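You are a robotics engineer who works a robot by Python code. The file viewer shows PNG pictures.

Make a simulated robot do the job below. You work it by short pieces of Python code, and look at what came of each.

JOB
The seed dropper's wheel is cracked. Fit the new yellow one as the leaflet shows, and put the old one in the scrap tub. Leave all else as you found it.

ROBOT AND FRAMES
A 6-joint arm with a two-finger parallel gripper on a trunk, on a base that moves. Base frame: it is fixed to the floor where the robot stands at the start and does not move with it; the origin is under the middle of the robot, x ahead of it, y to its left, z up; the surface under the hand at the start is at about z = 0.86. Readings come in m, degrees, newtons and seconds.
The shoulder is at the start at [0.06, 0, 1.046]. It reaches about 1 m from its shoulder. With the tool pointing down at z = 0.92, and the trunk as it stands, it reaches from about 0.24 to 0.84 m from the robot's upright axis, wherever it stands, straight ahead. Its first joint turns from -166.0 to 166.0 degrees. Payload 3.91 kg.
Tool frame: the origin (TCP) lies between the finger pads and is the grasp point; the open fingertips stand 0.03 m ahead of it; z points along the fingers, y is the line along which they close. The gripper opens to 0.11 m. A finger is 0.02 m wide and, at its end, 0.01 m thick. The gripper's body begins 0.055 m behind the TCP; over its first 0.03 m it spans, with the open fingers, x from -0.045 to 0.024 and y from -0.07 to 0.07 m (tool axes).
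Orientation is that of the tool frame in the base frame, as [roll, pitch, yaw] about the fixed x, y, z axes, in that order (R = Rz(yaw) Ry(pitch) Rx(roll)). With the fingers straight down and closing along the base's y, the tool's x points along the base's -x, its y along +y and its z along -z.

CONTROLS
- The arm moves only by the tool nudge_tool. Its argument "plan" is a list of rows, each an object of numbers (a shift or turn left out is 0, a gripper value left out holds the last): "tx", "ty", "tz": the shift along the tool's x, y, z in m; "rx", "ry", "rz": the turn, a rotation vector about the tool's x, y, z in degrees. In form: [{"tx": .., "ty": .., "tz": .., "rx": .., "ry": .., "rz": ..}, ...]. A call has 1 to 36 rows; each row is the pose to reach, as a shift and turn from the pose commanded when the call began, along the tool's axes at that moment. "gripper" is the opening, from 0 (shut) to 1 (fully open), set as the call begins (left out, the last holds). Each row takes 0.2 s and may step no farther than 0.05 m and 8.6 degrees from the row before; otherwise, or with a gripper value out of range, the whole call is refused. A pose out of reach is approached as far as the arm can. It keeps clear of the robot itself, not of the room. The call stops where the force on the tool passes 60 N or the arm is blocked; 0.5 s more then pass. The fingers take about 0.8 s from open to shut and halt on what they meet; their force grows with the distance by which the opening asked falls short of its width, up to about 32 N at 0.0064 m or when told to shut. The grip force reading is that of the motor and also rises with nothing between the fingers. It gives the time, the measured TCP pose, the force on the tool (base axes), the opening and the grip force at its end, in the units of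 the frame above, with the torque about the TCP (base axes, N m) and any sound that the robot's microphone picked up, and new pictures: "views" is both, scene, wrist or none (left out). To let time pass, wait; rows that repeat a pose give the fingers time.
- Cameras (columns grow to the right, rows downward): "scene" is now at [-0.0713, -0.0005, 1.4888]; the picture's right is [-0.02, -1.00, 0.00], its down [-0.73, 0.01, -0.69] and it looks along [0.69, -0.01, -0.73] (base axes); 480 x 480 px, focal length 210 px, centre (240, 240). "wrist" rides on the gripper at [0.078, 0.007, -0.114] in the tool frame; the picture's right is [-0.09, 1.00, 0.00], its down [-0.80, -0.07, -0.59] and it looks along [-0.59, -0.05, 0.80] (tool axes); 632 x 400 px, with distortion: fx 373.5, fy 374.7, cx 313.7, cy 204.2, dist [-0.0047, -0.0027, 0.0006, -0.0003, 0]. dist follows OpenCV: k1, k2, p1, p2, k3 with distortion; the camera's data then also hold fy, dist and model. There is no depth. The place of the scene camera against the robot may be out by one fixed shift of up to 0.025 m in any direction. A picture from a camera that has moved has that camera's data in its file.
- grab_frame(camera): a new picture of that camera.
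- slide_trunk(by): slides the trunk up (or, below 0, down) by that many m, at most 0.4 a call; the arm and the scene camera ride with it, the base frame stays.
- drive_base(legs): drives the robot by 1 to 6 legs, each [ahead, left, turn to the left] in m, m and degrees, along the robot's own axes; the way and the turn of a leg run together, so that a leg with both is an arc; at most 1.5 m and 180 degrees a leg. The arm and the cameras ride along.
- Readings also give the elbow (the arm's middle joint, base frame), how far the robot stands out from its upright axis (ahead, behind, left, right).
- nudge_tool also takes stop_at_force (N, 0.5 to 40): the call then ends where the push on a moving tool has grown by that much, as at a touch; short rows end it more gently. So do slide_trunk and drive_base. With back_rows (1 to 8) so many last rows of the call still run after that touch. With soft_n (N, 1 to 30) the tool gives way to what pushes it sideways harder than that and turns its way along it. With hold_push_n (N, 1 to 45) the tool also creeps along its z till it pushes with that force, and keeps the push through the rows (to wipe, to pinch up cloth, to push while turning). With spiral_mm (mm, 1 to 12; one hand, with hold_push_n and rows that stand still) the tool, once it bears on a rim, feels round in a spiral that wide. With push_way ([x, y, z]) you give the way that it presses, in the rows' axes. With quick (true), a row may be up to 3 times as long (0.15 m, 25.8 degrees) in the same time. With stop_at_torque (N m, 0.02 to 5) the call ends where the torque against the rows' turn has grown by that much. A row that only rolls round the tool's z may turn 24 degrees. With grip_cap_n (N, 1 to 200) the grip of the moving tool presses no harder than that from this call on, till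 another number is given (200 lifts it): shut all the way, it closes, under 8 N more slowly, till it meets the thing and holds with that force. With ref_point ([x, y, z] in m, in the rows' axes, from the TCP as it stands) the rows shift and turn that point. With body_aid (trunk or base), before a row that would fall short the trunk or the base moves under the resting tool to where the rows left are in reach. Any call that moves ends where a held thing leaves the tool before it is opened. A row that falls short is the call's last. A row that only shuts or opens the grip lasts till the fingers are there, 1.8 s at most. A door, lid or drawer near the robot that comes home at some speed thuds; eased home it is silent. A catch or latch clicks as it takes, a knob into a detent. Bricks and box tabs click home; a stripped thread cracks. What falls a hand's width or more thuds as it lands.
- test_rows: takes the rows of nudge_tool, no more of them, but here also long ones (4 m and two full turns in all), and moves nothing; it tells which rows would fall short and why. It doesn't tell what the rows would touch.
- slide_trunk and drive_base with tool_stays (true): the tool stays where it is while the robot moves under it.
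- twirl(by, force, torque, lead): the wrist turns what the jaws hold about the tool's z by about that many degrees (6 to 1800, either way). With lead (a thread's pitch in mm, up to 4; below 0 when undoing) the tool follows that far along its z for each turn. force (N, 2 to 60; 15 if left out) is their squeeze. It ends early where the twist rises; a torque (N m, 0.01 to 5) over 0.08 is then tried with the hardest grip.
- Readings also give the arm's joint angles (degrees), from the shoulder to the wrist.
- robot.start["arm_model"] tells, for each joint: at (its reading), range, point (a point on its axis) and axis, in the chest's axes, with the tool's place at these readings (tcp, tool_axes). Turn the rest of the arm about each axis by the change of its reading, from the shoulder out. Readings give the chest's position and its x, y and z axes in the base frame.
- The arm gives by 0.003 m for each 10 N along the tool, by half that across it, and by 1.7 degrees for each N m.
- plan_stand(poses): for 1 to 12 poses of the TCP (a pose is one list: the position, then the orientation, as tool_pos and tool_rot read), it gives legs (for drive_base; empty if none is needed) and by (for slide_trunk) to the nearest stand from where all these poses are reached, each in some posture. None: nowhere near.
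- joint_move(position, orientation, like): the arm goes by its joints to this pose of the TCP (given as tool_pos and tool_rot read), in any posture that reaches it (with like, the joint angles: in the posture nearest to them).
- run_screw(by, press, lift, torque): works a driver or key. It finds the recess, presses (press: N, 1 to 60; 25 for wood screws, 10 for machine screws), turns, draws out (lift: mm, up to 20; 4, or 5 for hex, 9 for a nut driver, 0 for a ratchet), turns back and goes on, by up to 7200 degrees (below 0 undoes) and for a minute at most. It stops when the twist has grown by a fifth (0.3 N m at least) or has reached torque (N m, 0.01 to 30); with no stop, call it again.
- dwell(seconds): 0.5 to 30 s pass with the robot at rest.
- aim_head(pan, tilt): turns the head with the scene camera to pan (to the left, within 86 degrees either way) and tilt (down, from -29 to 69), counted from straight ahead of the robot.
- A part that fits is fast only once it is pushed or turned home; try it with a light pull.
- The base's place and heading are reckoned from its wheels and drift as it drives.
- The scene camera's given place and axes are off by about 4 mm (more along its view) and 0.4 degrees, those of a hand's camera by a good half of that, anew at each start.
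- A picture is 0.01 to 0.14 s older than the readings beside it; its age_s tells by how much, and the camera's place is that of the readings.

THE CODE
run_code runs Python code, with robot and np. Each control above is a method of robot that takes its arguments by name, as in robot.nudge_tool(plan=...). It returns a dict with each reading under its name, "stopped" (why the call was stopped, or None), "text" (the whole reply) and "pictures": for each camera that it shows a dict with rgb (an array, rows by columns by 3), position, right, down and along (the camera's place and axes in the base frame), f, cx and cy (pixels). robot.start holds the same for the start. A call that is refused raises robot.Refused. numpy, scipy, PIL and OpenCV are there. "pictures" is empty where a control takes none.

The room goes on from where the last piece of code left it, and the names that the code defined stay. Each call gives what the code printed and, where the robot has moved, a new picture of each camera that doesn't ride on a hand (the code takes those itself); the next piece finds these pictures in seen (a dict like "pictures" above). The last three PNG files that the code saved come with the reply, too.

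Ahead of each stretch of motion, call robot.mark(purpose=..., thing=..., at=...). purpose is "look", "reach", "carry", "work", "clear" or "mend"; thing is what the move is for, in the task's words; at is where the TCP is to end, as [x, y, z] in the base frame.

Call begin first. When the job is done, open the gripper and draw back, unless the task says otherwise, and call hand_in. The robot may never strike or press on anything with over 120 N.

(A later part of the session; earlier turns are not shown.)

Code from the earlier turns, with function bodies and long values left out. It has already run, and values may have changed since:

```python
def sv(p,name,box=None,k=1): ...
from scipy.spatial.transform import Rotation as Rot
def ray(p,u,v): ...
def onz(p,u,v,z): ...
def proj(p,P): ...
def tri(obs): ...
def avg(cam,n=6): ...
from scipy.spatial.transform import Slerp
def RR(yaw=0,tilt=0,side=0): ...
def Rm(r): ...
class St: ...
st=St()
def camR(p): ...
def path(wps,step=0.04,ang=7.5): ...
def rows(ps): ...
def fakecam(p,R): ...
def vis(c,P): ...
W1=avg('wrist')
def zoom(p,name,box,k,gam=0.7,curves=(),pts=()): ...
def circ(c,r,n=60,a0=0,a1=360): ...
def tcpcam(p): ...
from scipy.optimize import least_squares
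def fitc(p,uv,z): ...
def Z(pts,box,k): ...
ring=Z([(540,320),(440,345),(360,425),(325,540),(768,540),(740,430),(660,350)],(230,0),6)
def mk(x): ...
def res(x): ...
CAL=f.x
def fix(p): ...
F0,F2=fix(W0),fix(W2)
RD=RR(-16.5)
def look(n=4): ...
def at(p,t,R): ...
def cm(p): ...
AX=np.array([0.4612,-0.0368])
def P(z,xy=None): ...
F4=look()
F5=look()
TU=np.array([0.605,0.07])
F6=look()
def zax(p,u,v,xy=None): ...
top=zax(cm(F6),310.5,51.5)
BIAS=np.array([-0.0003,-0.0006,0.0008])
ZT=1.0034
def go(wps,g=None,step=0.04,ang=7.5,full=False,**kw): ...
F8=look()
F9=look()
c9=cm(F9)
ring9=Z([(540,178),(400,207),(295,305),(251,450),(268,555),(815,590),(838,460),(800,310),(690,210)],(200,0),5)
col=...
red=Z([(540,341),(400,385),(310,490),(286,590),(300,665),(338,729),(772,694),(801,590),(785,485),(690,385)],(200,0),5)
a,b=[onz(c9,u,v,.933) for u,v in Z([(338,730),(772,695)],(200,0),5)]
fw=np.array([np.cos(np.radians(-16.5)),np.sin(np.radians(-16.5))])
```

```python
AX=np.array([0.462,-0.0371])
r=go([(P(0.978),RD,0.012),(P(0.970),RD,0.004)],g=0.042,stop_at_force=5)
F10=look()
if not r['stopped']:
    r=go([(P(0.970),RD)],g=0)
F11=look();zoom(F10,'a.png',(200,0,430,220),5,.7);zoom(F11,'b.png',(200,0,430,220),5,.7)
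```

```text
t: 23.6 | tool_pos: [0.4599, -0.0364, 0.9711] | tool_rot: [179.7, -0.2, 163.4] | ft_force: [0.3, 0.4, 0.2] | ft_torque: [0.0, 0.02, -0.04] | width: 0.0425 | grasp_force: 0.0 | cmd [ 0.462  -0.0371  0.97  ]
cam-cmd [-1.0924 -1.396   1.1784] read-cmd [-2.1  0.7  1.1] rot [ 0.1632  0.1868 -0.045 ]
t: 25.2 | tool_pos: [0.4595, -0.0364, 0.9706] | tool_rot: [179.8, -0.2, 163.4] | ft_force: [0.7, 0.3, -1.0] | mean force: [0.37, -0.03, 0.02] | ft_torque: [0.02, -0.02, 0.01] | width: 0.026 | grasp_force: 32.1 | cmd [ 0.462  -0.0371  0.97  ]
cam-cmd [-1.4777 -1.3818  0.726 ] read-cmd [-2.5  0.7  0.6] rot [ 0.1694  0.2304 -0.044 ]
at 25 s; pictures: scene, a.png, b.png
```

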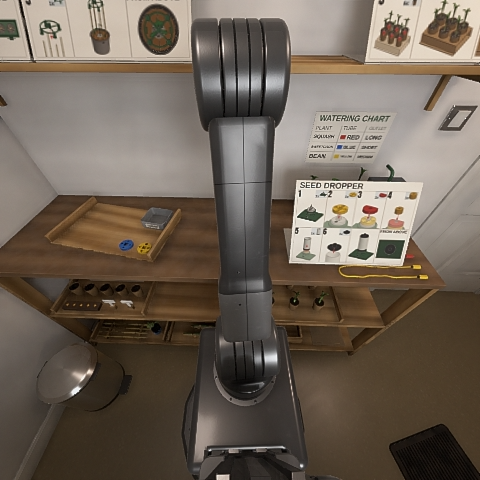

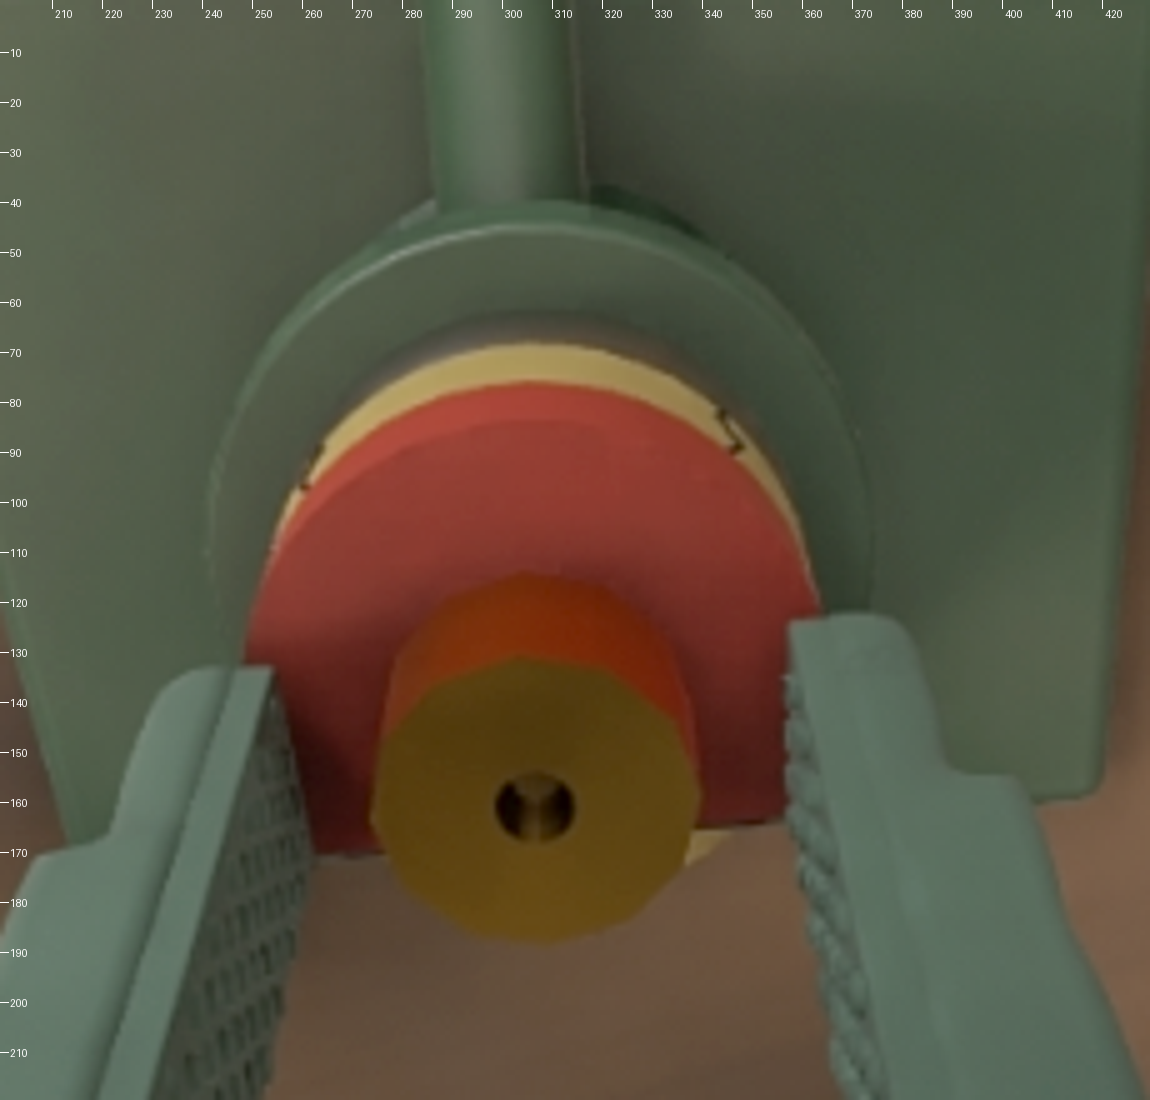

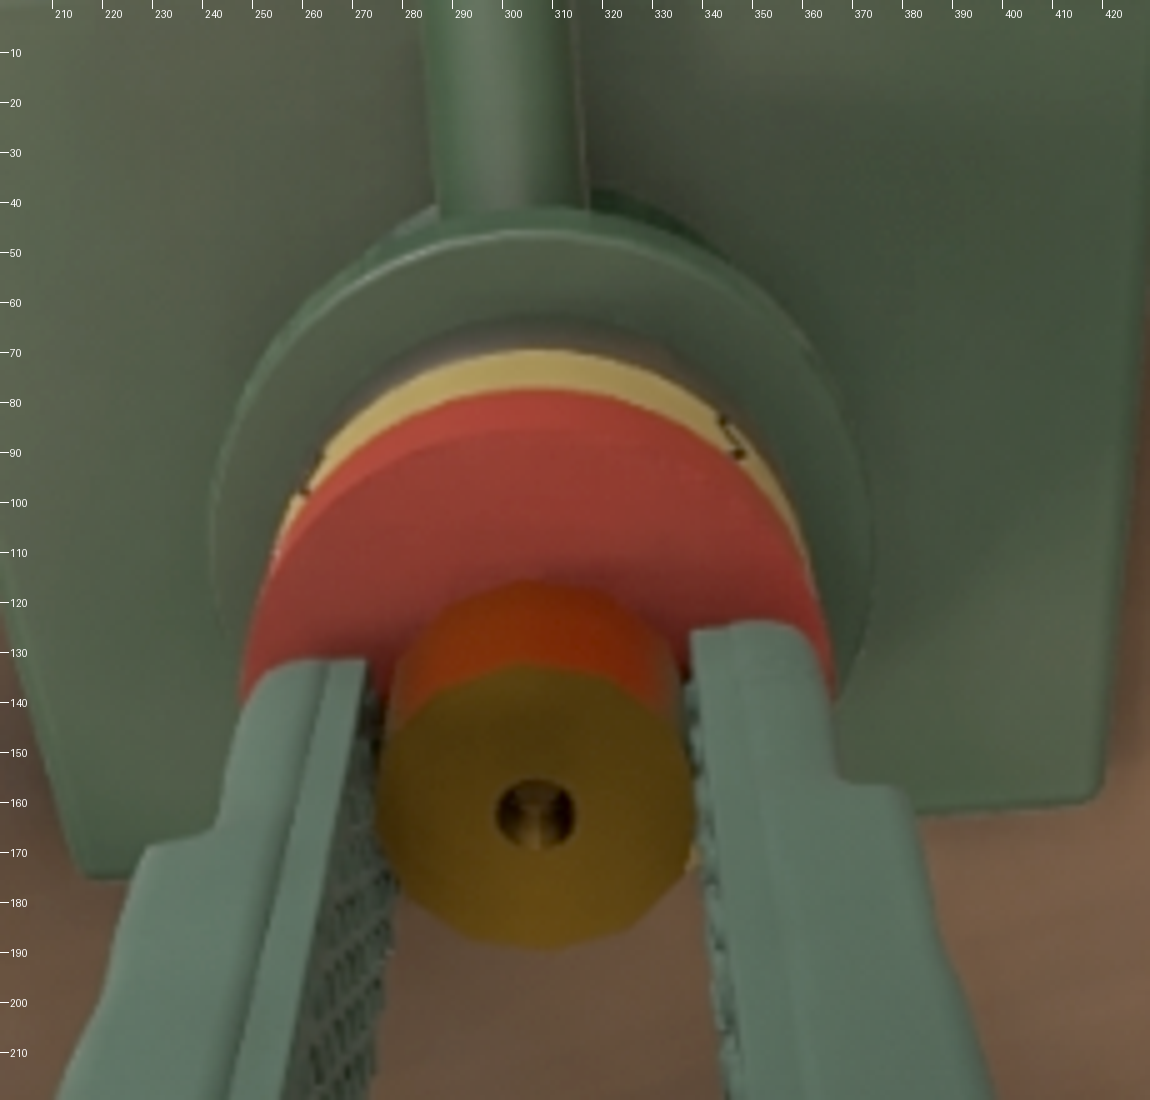

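```python
robot.mark(purpose='work',thing='brass collar',at=list(P(0.992)))
r=go([(P(0.992),RD)],step=0.003,stop_at_force=22)
F12=look();zoom(F12,'a.png',(200,0,430,220),5,.7)
```

```text
t: 27.3 | tool_pos: [0.4603, -0.0385, 0.9952] | tool_rot: [179.8, -0.2, 163.4] | ft_force: [0.0, 0.9, -18.9] | ft_torque: [-0.03, -0.05, -0.01] | width: 0.026 | grasp_force: 32.2 | cmd [ 0.462  -0.0371  0.992 ]
cam-cmd [ 0.3227 -0.1065  2.3912] read-cmd [-1.7 -1.4  3.2] rot [ 0.1838  0.1683 -0.0826]
at 27 s; pictures: scene, a.png
```

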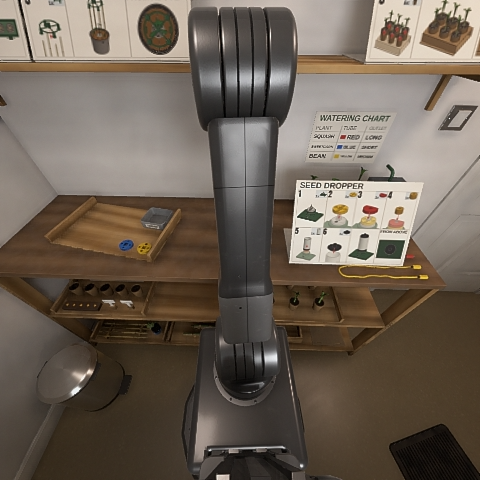

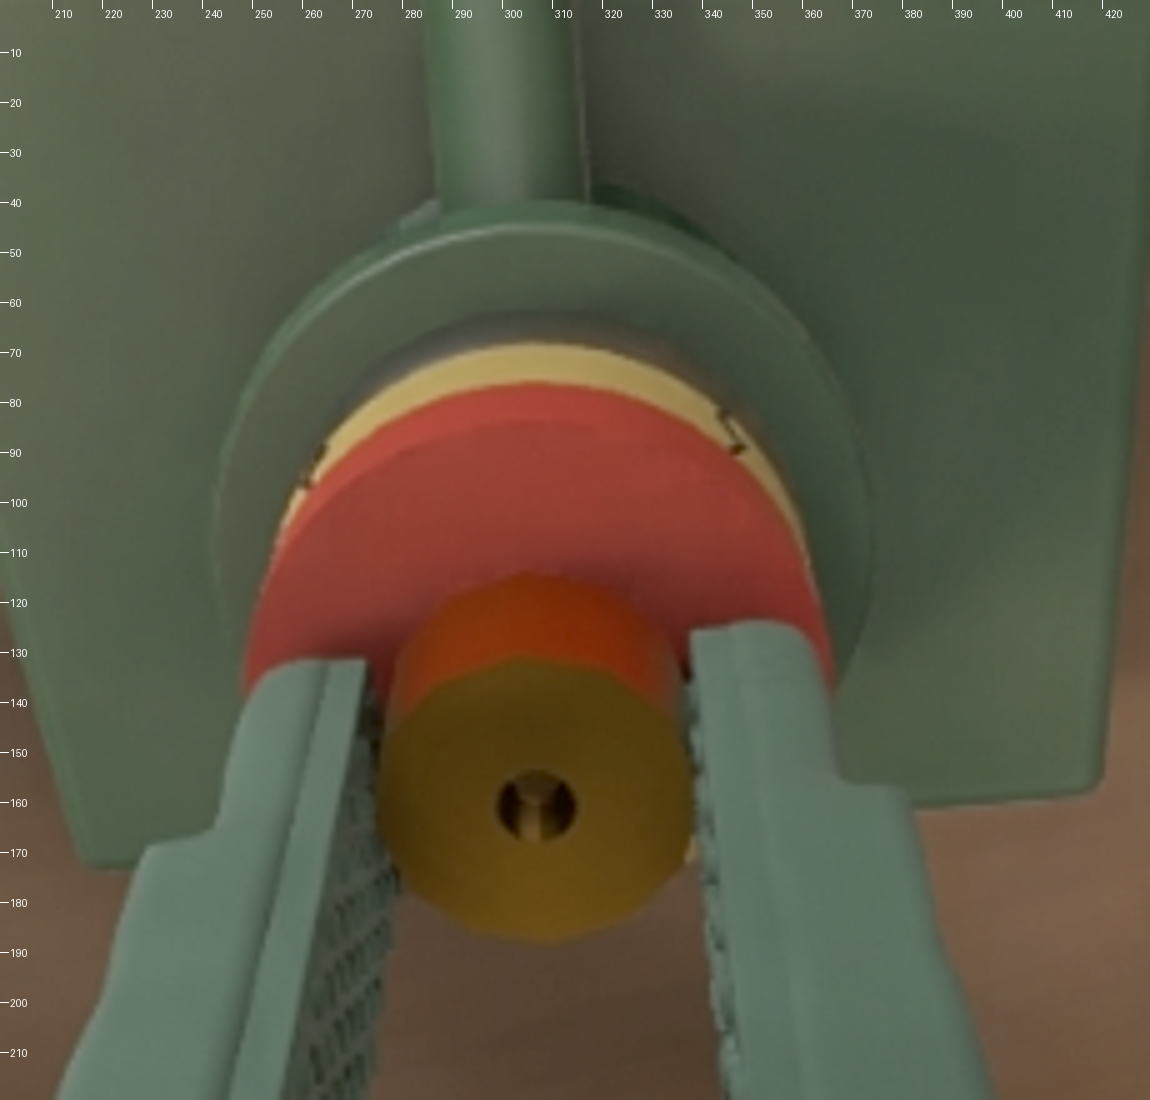

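```python
robot.mark(purpose='mend',thing='seed dropper',at=list(P(0.970)))
r=go([(P(0.976),RD,0.004),(P(0.9695),RD,0.0015)])
F13=look();zoom(F13,'a.png',(200,0,430,220),5,.7)
zoom(W1,'b.png',(320,65,400,150),12,1)
```

```text
t: 29.4 | tool_pos: [0.4607, -0.0381, 0.9726] | tool_rot: [179.9, -0.2, 163.5] | ft_force: [-2.5, -2.7, -13.7] | ft_torque: [-0.09, 0.04, -0.01] | width: 0.026 | grasp_force: 32.1 | cmd [ 0.462  -0.0371  0.9695]
cam-cmd [-0.4764 -0.2503  2.2523] read-cmd [-1.3 -1.   3.1] rot [ 0.1532  0.2168 -0.0704]
at 29 s; pictures: scene, a.png, b.png
```

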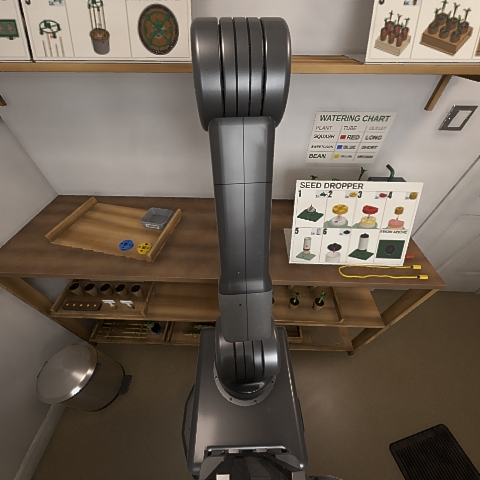

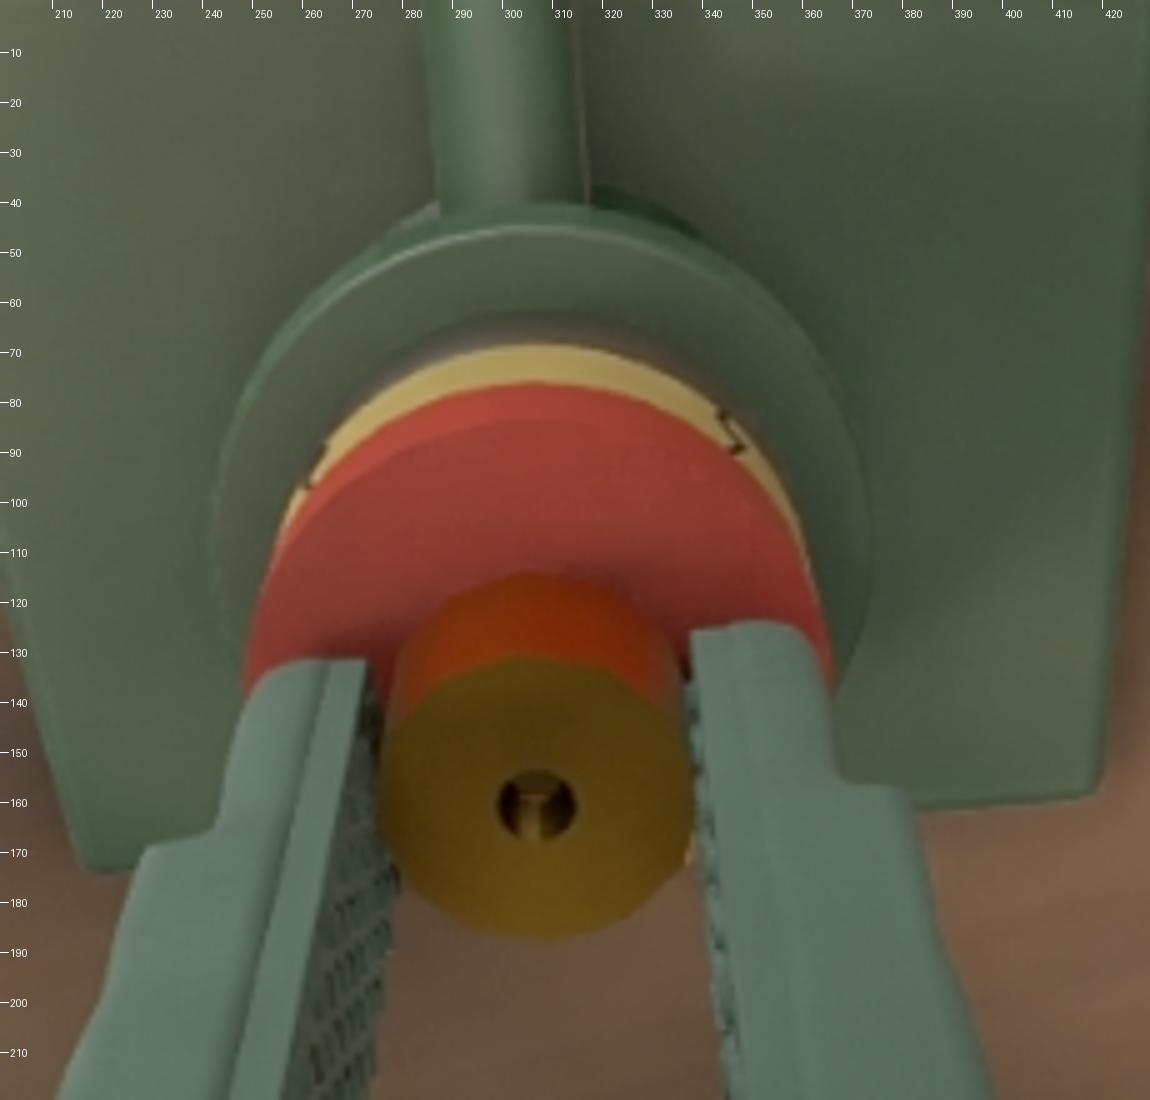

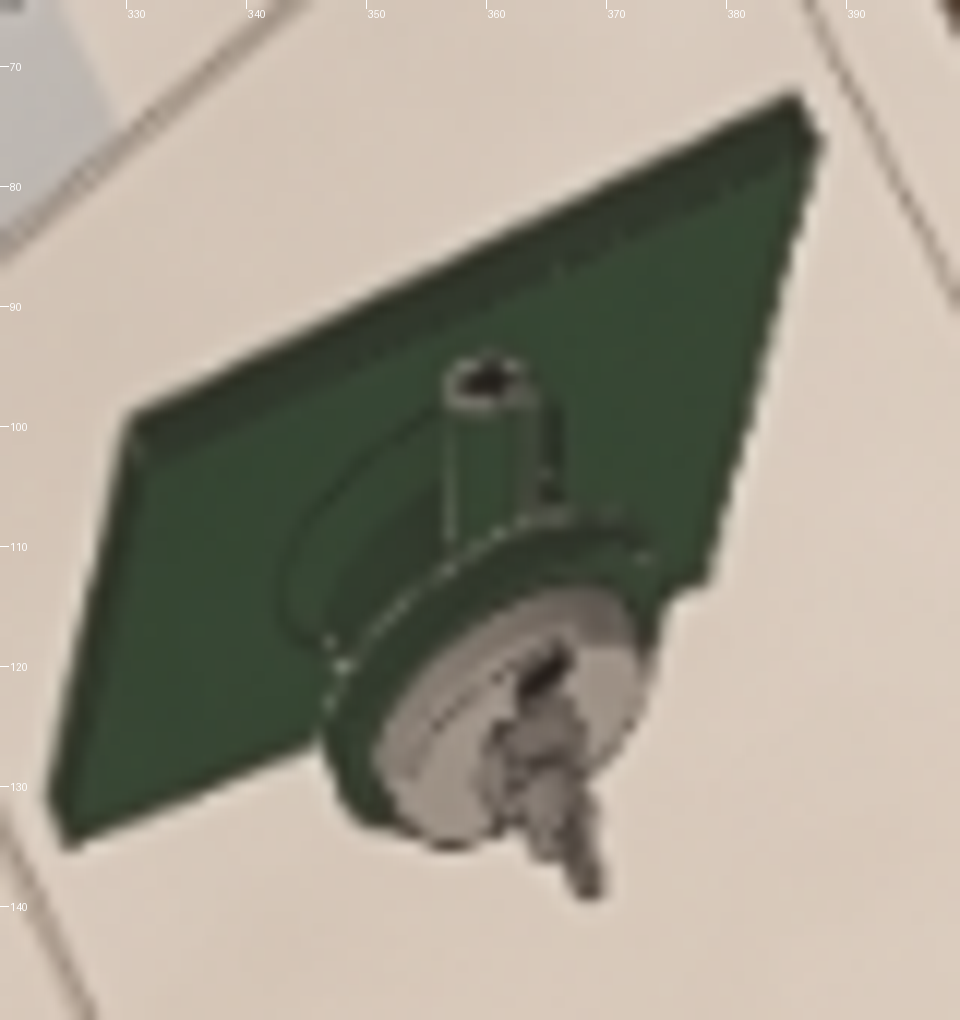

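```python
r=go([(P(0.9668),RD,0.001)])
F13=look()
```

```text
t: 30.1 | tool_pos: [0.461, -0.0379, 0.9726] | tool_rot: [179.8, -0.1, 163.5] | ft_force: [-2.5, -0.4, -9.0] | ft_torque: [-0.07, -0.01, -0.04] | width: 0.026 | grasp_force: 32.1 | cmd [ 0.462  -0.0371  0.9668]
cam-cmd [-0.1339  0.0059  4.9655] read-cmd [-1.  -0.8  5.8] rot [ 0.1776  0.1975 -0.0645]
at 30 s; pictures: scene
```

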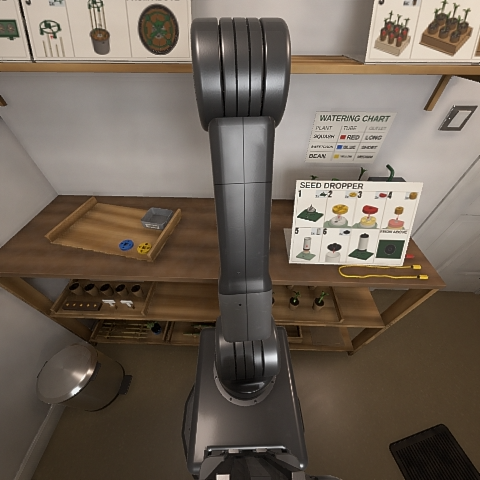

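```python
r=robot.dwell(seconds=1.0);print(r['text'])
```

```text
t: 31.1
tool_pos: [0.461, -0.0379, 0.9726]
tool_rot: [179.8, -0.1, 163.5]
ft_force: [-1.2, -1.1, -7.4]
mean force: [-1.43, 0.01, -7.93]
ft_torque: [-0.02, -0.04, 0.0]
width: 0.026
grasp_force: 31.7
joint angles: [-3.9, 27.7, 0.0, 102.8, 0.2, 49.7, 20.3]
elbow: [0.2162, 0.0122, 1.451]
trunk travel left (down, up): [-0.461, 0.079]
robot x, y, heading: [-0.0001, 0.0015, -0.1]
stands out: [0.509, 0.28, 0.28, 0.28]
chest position: [0.0021, -0.0005, 1.0452]
chest axes: [[1.0, 0.0, -0.0011], [0.0, 1.0, 0.0], [0.0011, 0.0, 1.0]]
head pan, tilt: [-1.1, 46.5]
at 31 s; pictures: scene
```

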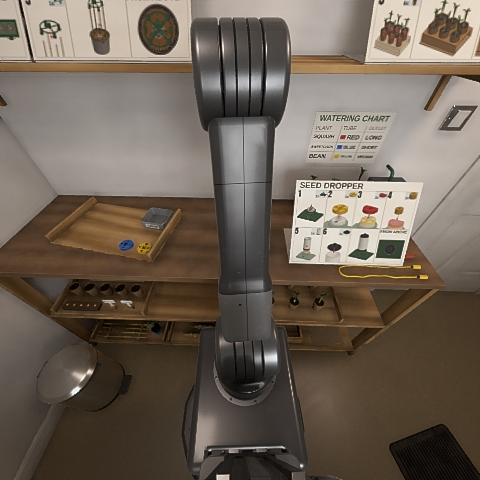

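```python
FO=[(0.0447,(251.1,132.9),(359.5,123.7)),(0.0556,(238.5,134.1),(372.3,122.5)),(0.0425,(254.1,132.9),(357.3,123.7)),(0.026,(272.7,131.3),(337.5,125.7)),(0.0146,(286.5,130),(324.3,126.5))]
def res(x):
    c=mk(x);w=x[6]/1000;o=[];h=.05495+x[8]/1000;zt=.03+x[7]/1000
    for (X,Y),uv,e in [((w,-h),(177.3,139.8),(110,245.8)),((-w,-h),(190.5,176.8),(154.3,251.2)),((w,h),(437.8,117.5),(509,227)),((-w,h),(433.3,158.3),(470.5,229.3))]:
        a,b=proj(c,[[X,Y,zt],[X,Y,-.03]]);o+=list((a-uv)/.4);d=(b-a)/np.linalg.norm(b-a);q=np.array(e)-a;o.append((d[0]*q[1]-d[1]*q[0])/.4)
    for W,l,r_ in FO:
        h=W/2+x[8]/1000;a,b=proj(c,[[w,-h,zt],[w,h,zt]]);o+=list((a-l)/.4)+list((b-r_)/.4)
    return np.r_[o,x[:3]/2.5,x[3:6]/.25,x[7]/.5]
f=least_squares(res,np.r_[np.zeros(6),10,0,0]);print(f.x,np.abs(f.fun).max());CAL0=CAL;CAL=f.x
ring10=Z([(530,228),(400,252),(275,345),(210,500),(222,640),(868,600),(874,520),(830,365),(690,257)],(200,0),5)
ring4=Z([(570,112),(400,148),(260,235),(160,385),(128,550),(1018,590),(975,365),(800,170)],(245,0),9)
ring5=Z([(590,45),(420,82),(290,170),(205,300),(184,420),(998,500),(950,270),(790,95)],(245,0),9)
for z in (.9,.904,.908,.912):
    print(z)
    for n,p,uv in [(2,F2,ring),(4,F4,ring4),(5,F5,ring5),(9,F9,ring9),(10,F10,ring10)]: print('  ',n,fitc(cm(p),uv,z)[:2],fitc(fix(p['raw']),uv,z)[:2])
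col10=Z([(527,655),(445,678),(390,740),(370,815),(395,882),(460,930),(540,945),(620,925),(680,870),(701,795),(675,722),(612,668)],(200,0),5)
for z in (.95,.954,.958): print(z,fitc(cm(F9),col,z),fitc(cm(F10),col10,z))
```

```text
[ 0.3087  2.6736 -2.7065 -0.0366 -0.2209  0.2138  9.728   0.1087  0.8448] 1.1036212841189297
0.9
   2 (array([ 0.4632, -0.0375]), np.float64(0.0338)) (array([ 0.4624, -0.0359]), np.float64(0.034))
   4 (array([ 0.4616, -0.0379]), np.float64(0.035)) (array([ 0.462 , -0.0379]), np.float64(0.0352))
   5 (array([ 0.4615, -0.0368]), np.float64(0.0348)) (array([ 0.461, -0.037]), np.float64(0.0348))
   9 (array([ 0.4642, -0.038 ]), np.float64(0.0352)) (array([ 0.4628, -0.0372]), np.float64(0.0353))
   10 (array([ 0.463 , -0.0377]), np.float64(0.0353)) (array([ 0.4621, -0.0391]), np.float64(0.0355))
0.904
   2 (array([ 0.4618, -0.037 ]), np.float64(0.0334)) (array([ 0.4611, -0.0354]), np.float64(0.0336))
   4 (array([ 0.4606, -0.0374]), np.float64(0.0345)) (array([ 0.4609, -0.0375]), np.float64(0.0347))
   5 (array([ 0.4606, -0.0364]), np.float64(0.0343)) (array([ 0.4601, -0.0365]), np.float64(0.0343))
   9 (array([ 0.4628, -0.0374]), np.float64(0.0345)) (array([ 0.4614, -0.0366]), np.float64(0.0346))
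   10 (array([ 0.4614, -0.0371]), np.float64(0.0345)) (array([ 0.4606, -0.0385]), np.float64(0.0347))
0.908
   2 (array([ 0.4604, -0.0366]), np.float64(0.033)) (array([ 0.4597, -0.035 ]), np.float64(0.0332))
   4 (array([ 0.4595, -0.0369]), np.float64(0.034)) (array([ 0.4599, -0.037 ]), np.float64(0.0342))
   5 (array([ 0.4596, -0.036 ]), np.float64(0.0339)) (array([ 0.4591, -0.0361]), np.float64(0.0339))
   9 (array([ 0.4614, -0.0368]), np.float64(0.0339)) (array([ 0.46 , -0.036]), np.float64(0.034))
   10 (array([ 0.4598, -0.0364]), np.float64(0.0337)) (array([ 0.459 , -0.0378]), np.float64(0.034))
0.912
   2 (array([ 0.4591, -0.0361]), np.float64(0.0326)) (array([ 0.4583, -0.0345]), np.float64(0.0328))
   4 (array([ 0.4584, -0.0364]), np.float64(0.0334)) (array([ 0.4588, -0.0365]), np.float64(0.0336))
   5 (array([ 0.4586, -0.0356]), np.float64(0.0334)) (array([ 0.4581, -0.0357]), np.float64(0.0334))
   9 (array([ 0.46  , -0.0362]), np.float64(0.0332)) (array([ 0.4587, -0.0354]), np.float64(0.0333))
   10 (array([ 0.4583, -0.0357]), np.float64(0.033)) (array([ 0.4575, -0.0371]), np.float64(0.0332))
0.95 (array([ 0.4636, -0.0376]), np.float64(0.0138), np.float64(0.00012)) (array([ 0.4623, -0.0375]), np.float64(0.0139), np.float64(0.0002))
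0.954 (array([ 0.4618, -0.0369]), np.float64(0.0135), np.float64(0.00012)) (array([ 0.4601, -0.0365]), np.float64(0.0135), np.float64(0.00019))
0.958 (array([ 0.46  , -0.0361]), np.float64(0.0132), np.float64(0.00012)) (array([ 0.458 , -0.0356]), np.float64(0.0131), np.float64(0.00018))
at 31 s; pictures: none, as the robot has not moved
```

```python
AX=np.array([0.4601,-0.0365]);off=st.p[:2]-AX
def rz2(a,v): a=np.radians(a);return np.array([[np.cos(a),-np.sin(a)],[np.sin(a),np.cos(a)]])@v
robot.mark(purpose='work',thing='brass nut',at=list(P(0.971)))
w=[(P(0.964,AX+off),RD)]+[(P(0.964,AX+rz2(a,off)),RR(-16.5+a)) for a in (3,7,12,18,26,34,42,50,58)]
r=go(w,ang=8.5,stop_at_torque=0.7)
F14=look();sv(F14,'b.png',None,2);zoom(F14,'a.png',(200,0,430,220),5,.7)
```

```text
t: 33.5 | tool_pos: [0.4602, -0.0348, 0.973] | tool_rot: [180.0, -0.3, -138.2] | ft_force: [1.1, -3.5, 1.4] | ft_torque: [-0.08, 0.0, -0.01] | width: 0.026 | grasp_force: 32.1 | cmd [ 0.4616 -0.0352  0.964 ]
cam-cmd [-0.2098  0.5287  7.4921] read-cmd [-1.4157  0.4067  9.    ] rot [-0.1256  0.1895  0.2138]
at 33 s; pictures: scene, b.png, a.png
```

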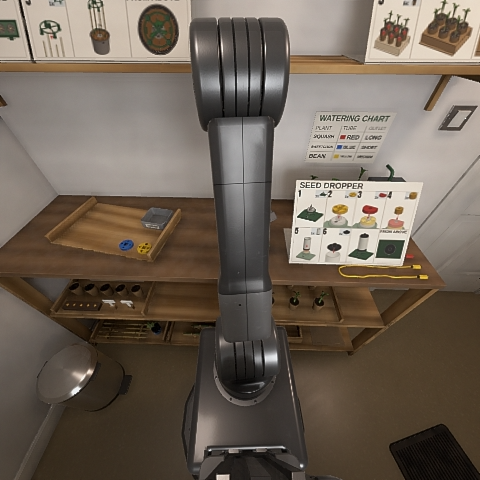

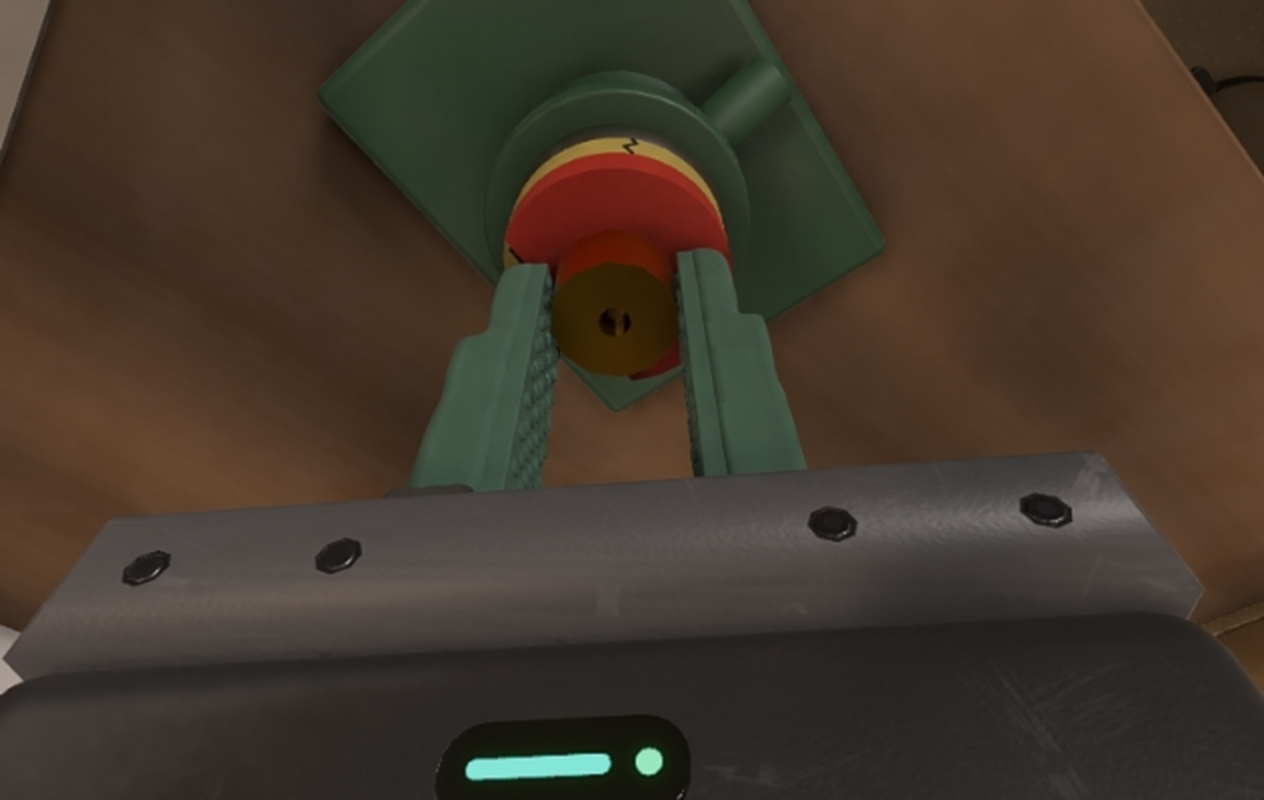

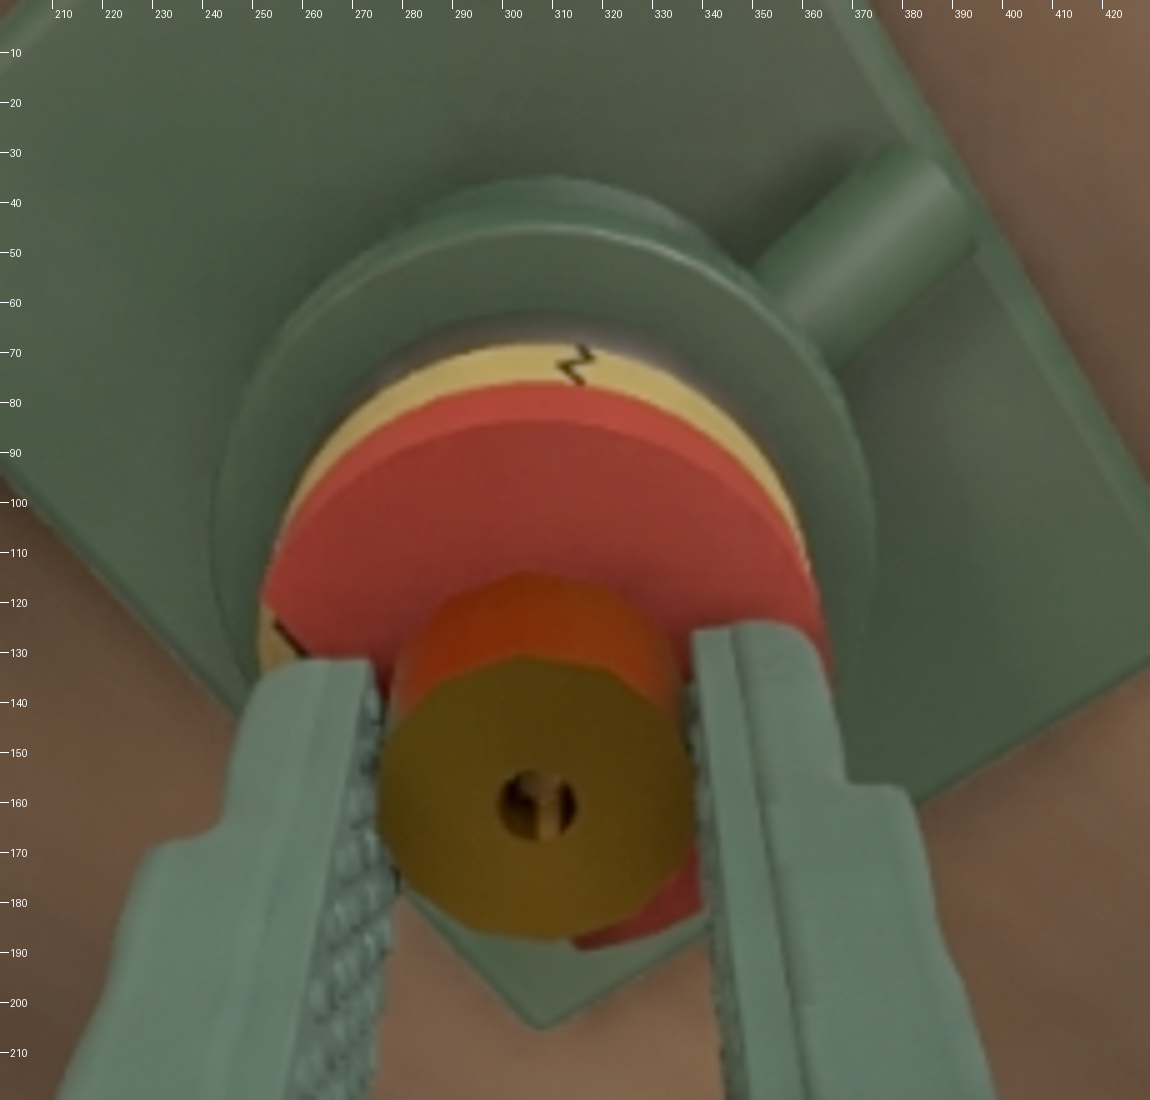

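```python
AX=np.array([0.4605,-0.0367]);off=np.array([0.462,-0.0371])-AX
w=[(P(0.9665,AX+rz2(a,off)),RR(-16.5+a)) for a in np.linspace(66,180,15)]
r=go(w,ang=8.5,stop_at_torque=0.5)
F15=look();sv(F15,'b.png',None,2);zoom(F15,'a.png',(200,0,430,220),5,.7)
```

```text
t: 36.8 | tool_pos: [0.458, -0.0352, 0.9726] | tool_rot: [179.9, 0.5, -16.4] | ft_force: [-2.7, -0.6, -4.5] | ft_torque: [0.0, -0.03, -0.05] | width: 0.026 | grasp_force: 31.6 | cmd [ 0.459  -0.0363  0.9665]
cam-cmd [-2.7358  1.1031  4.7273] read-cmd [-1.   1.1  6.1] rot [0.1085 0.4529 0.0611]
at 37 s; pictures: scene, b.png, a.png
```

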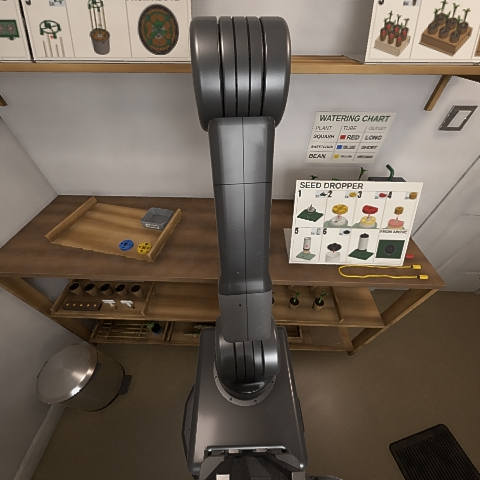

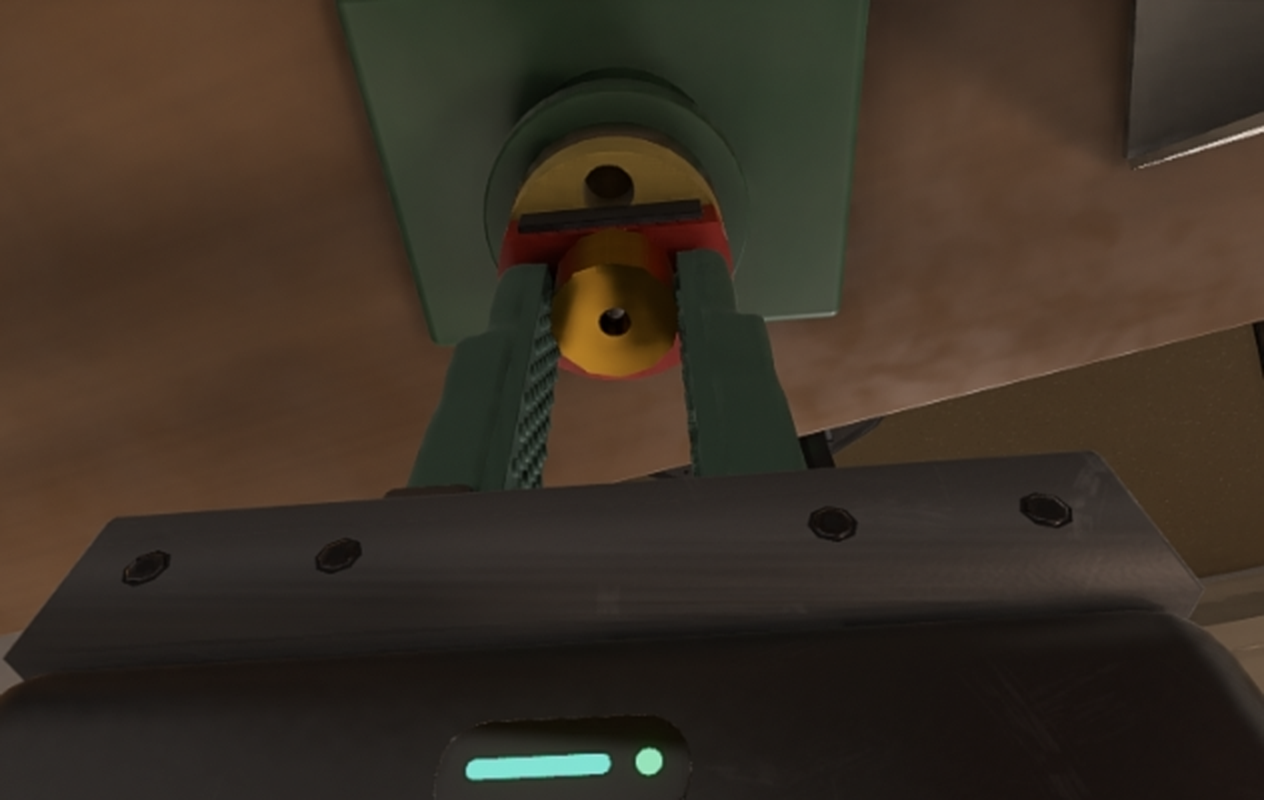

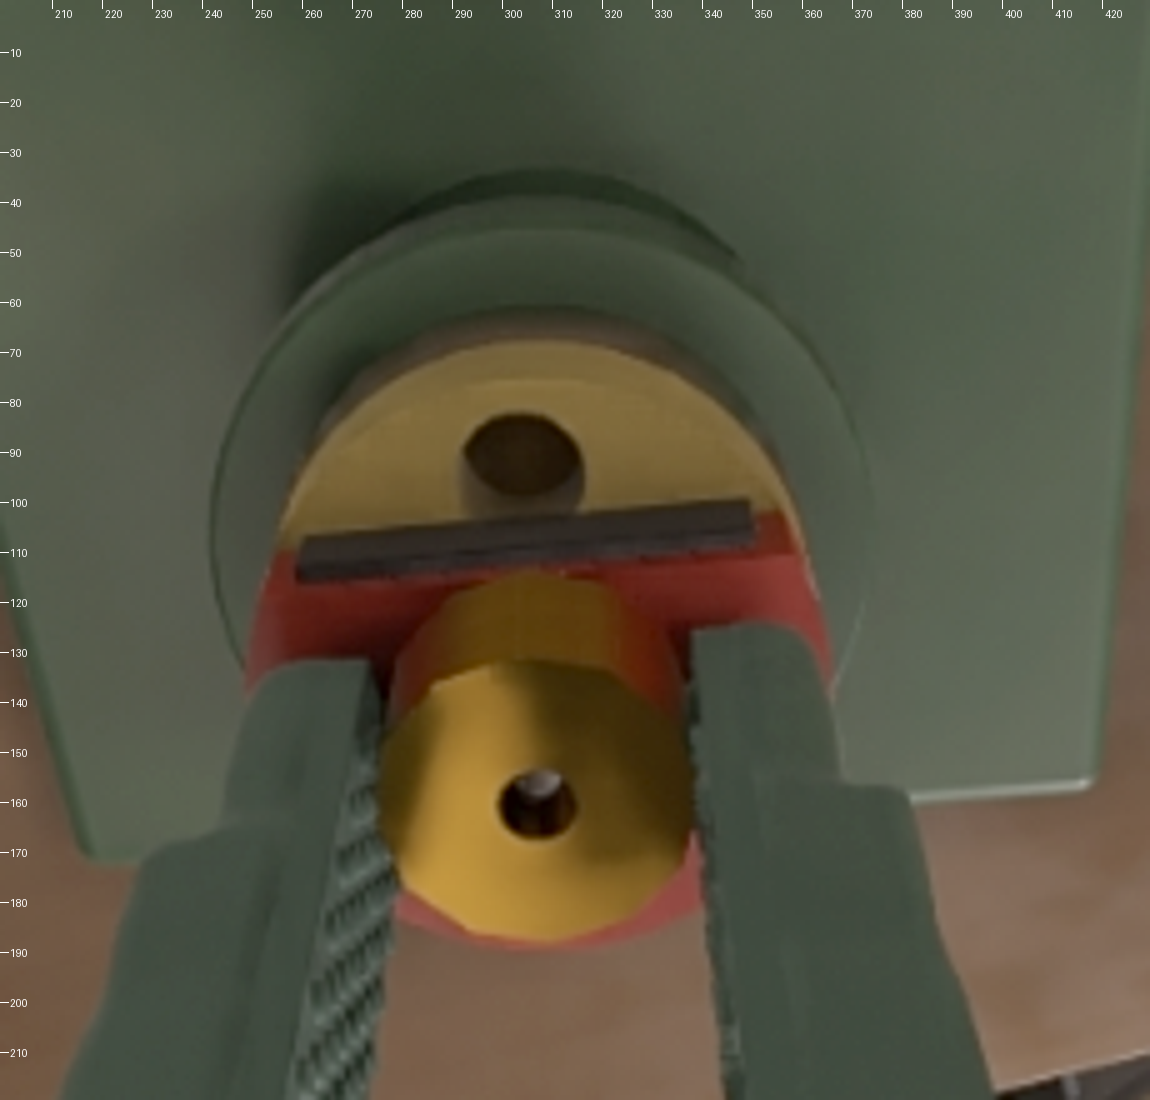

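```python
AX=np.array([0.4604,-0.0367])
r=go([(st.p,None),(P(0.971),RR(160)),(P(0.971),RR(70)),(P(0.971),RD)],g=0.036,ang=23)
F16=look();zoom(F16,'a.png',(200,0,430,220),5,.7,[circ(P(.908),.0338),circ(P(.955),.0135,24)])
```

```text
t: 40.5 | tool_pos: [0.4587, -0.035, 0.9722] | tool_rot: [179.9, 0.1, 163.6] | ft_force: [-0.7, 0.7, 0.5] | ft_torque: [0.02, 0.01, 0.03] | width: 0.036 | grasp_force: 0.2 | cmd [ 0.4604 -0.0367  0.971 ]
cam-cmd [-0.6551  0.619   2.0529] read-cmd [-1.7  1.7  1.2] rot [ 0.0119 -0.1292 -0.0281]
at 40 s; pictures: scene, a.png
```

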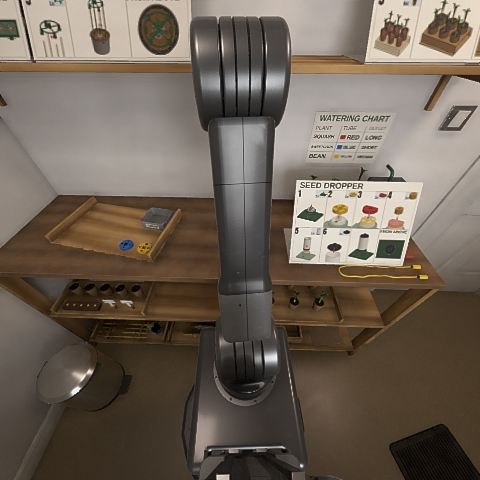

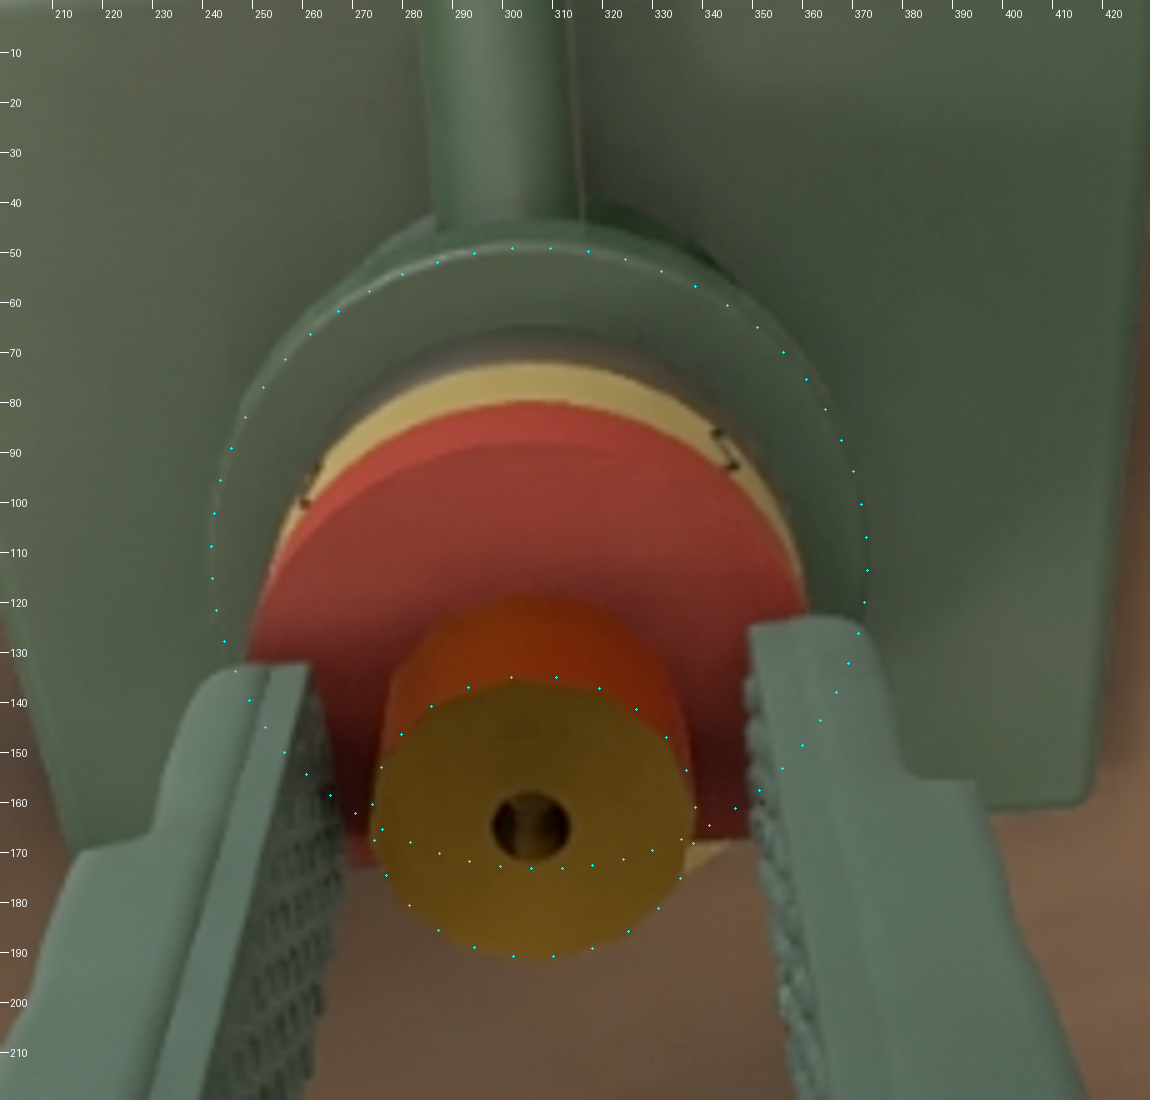

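```python
r=robot.twirl(by=-720,force=15,lead=-1.0);st.last=r;print(r['text'])
F17=look();zoom(F17,'a.png',(200,0,430,220),5,.7,[circ(P(.908),.0338),circ(P(.955),.0135,24)])
```

```text
t: 73.4
tool_pos: [0.4593, -0.037, 0.9755]
tool_rot: [179.7, 0.0, 164.3]
ft_force: [0.6, 1.0, -0.6]
mean force: [0.26, 0.05, -2.58]
ft_torque: [-0.03, 0.04, 0.02]
width: 0.041
grasp_force: 0.0
joint angles: [-3.9, 27.1, 0.0, 102.9, 0.4, 49.9, 19.3]
elbow: [0.2109, 0.0108, 1.4529]
trunk travel left (down, up): [-0.461, 0.079]
robot x, y, heading: [-0.0001, 0.0015, -0.1]
stands out: [0.507, 0.28, 0.28, 0.28]
chest position: [0.0017, -0.0005, 1.0453]
chest axes: [[1.0, 0.0, -0.0008], [0.0, 1.0, 0.0], [0.0008, 0.0, 1.0]]
head pan, tilt: [-1.1, 46.5]
fingers rolled: -720.0
strokes: 6
cam-cmd [-1.1873 -1.1064  5.3992] read-cmd [-1.1 -0.3  4.5] rot [ 0.1947 -0.1559  0.8341]
at 73 s; pictures: scene, a.png
```

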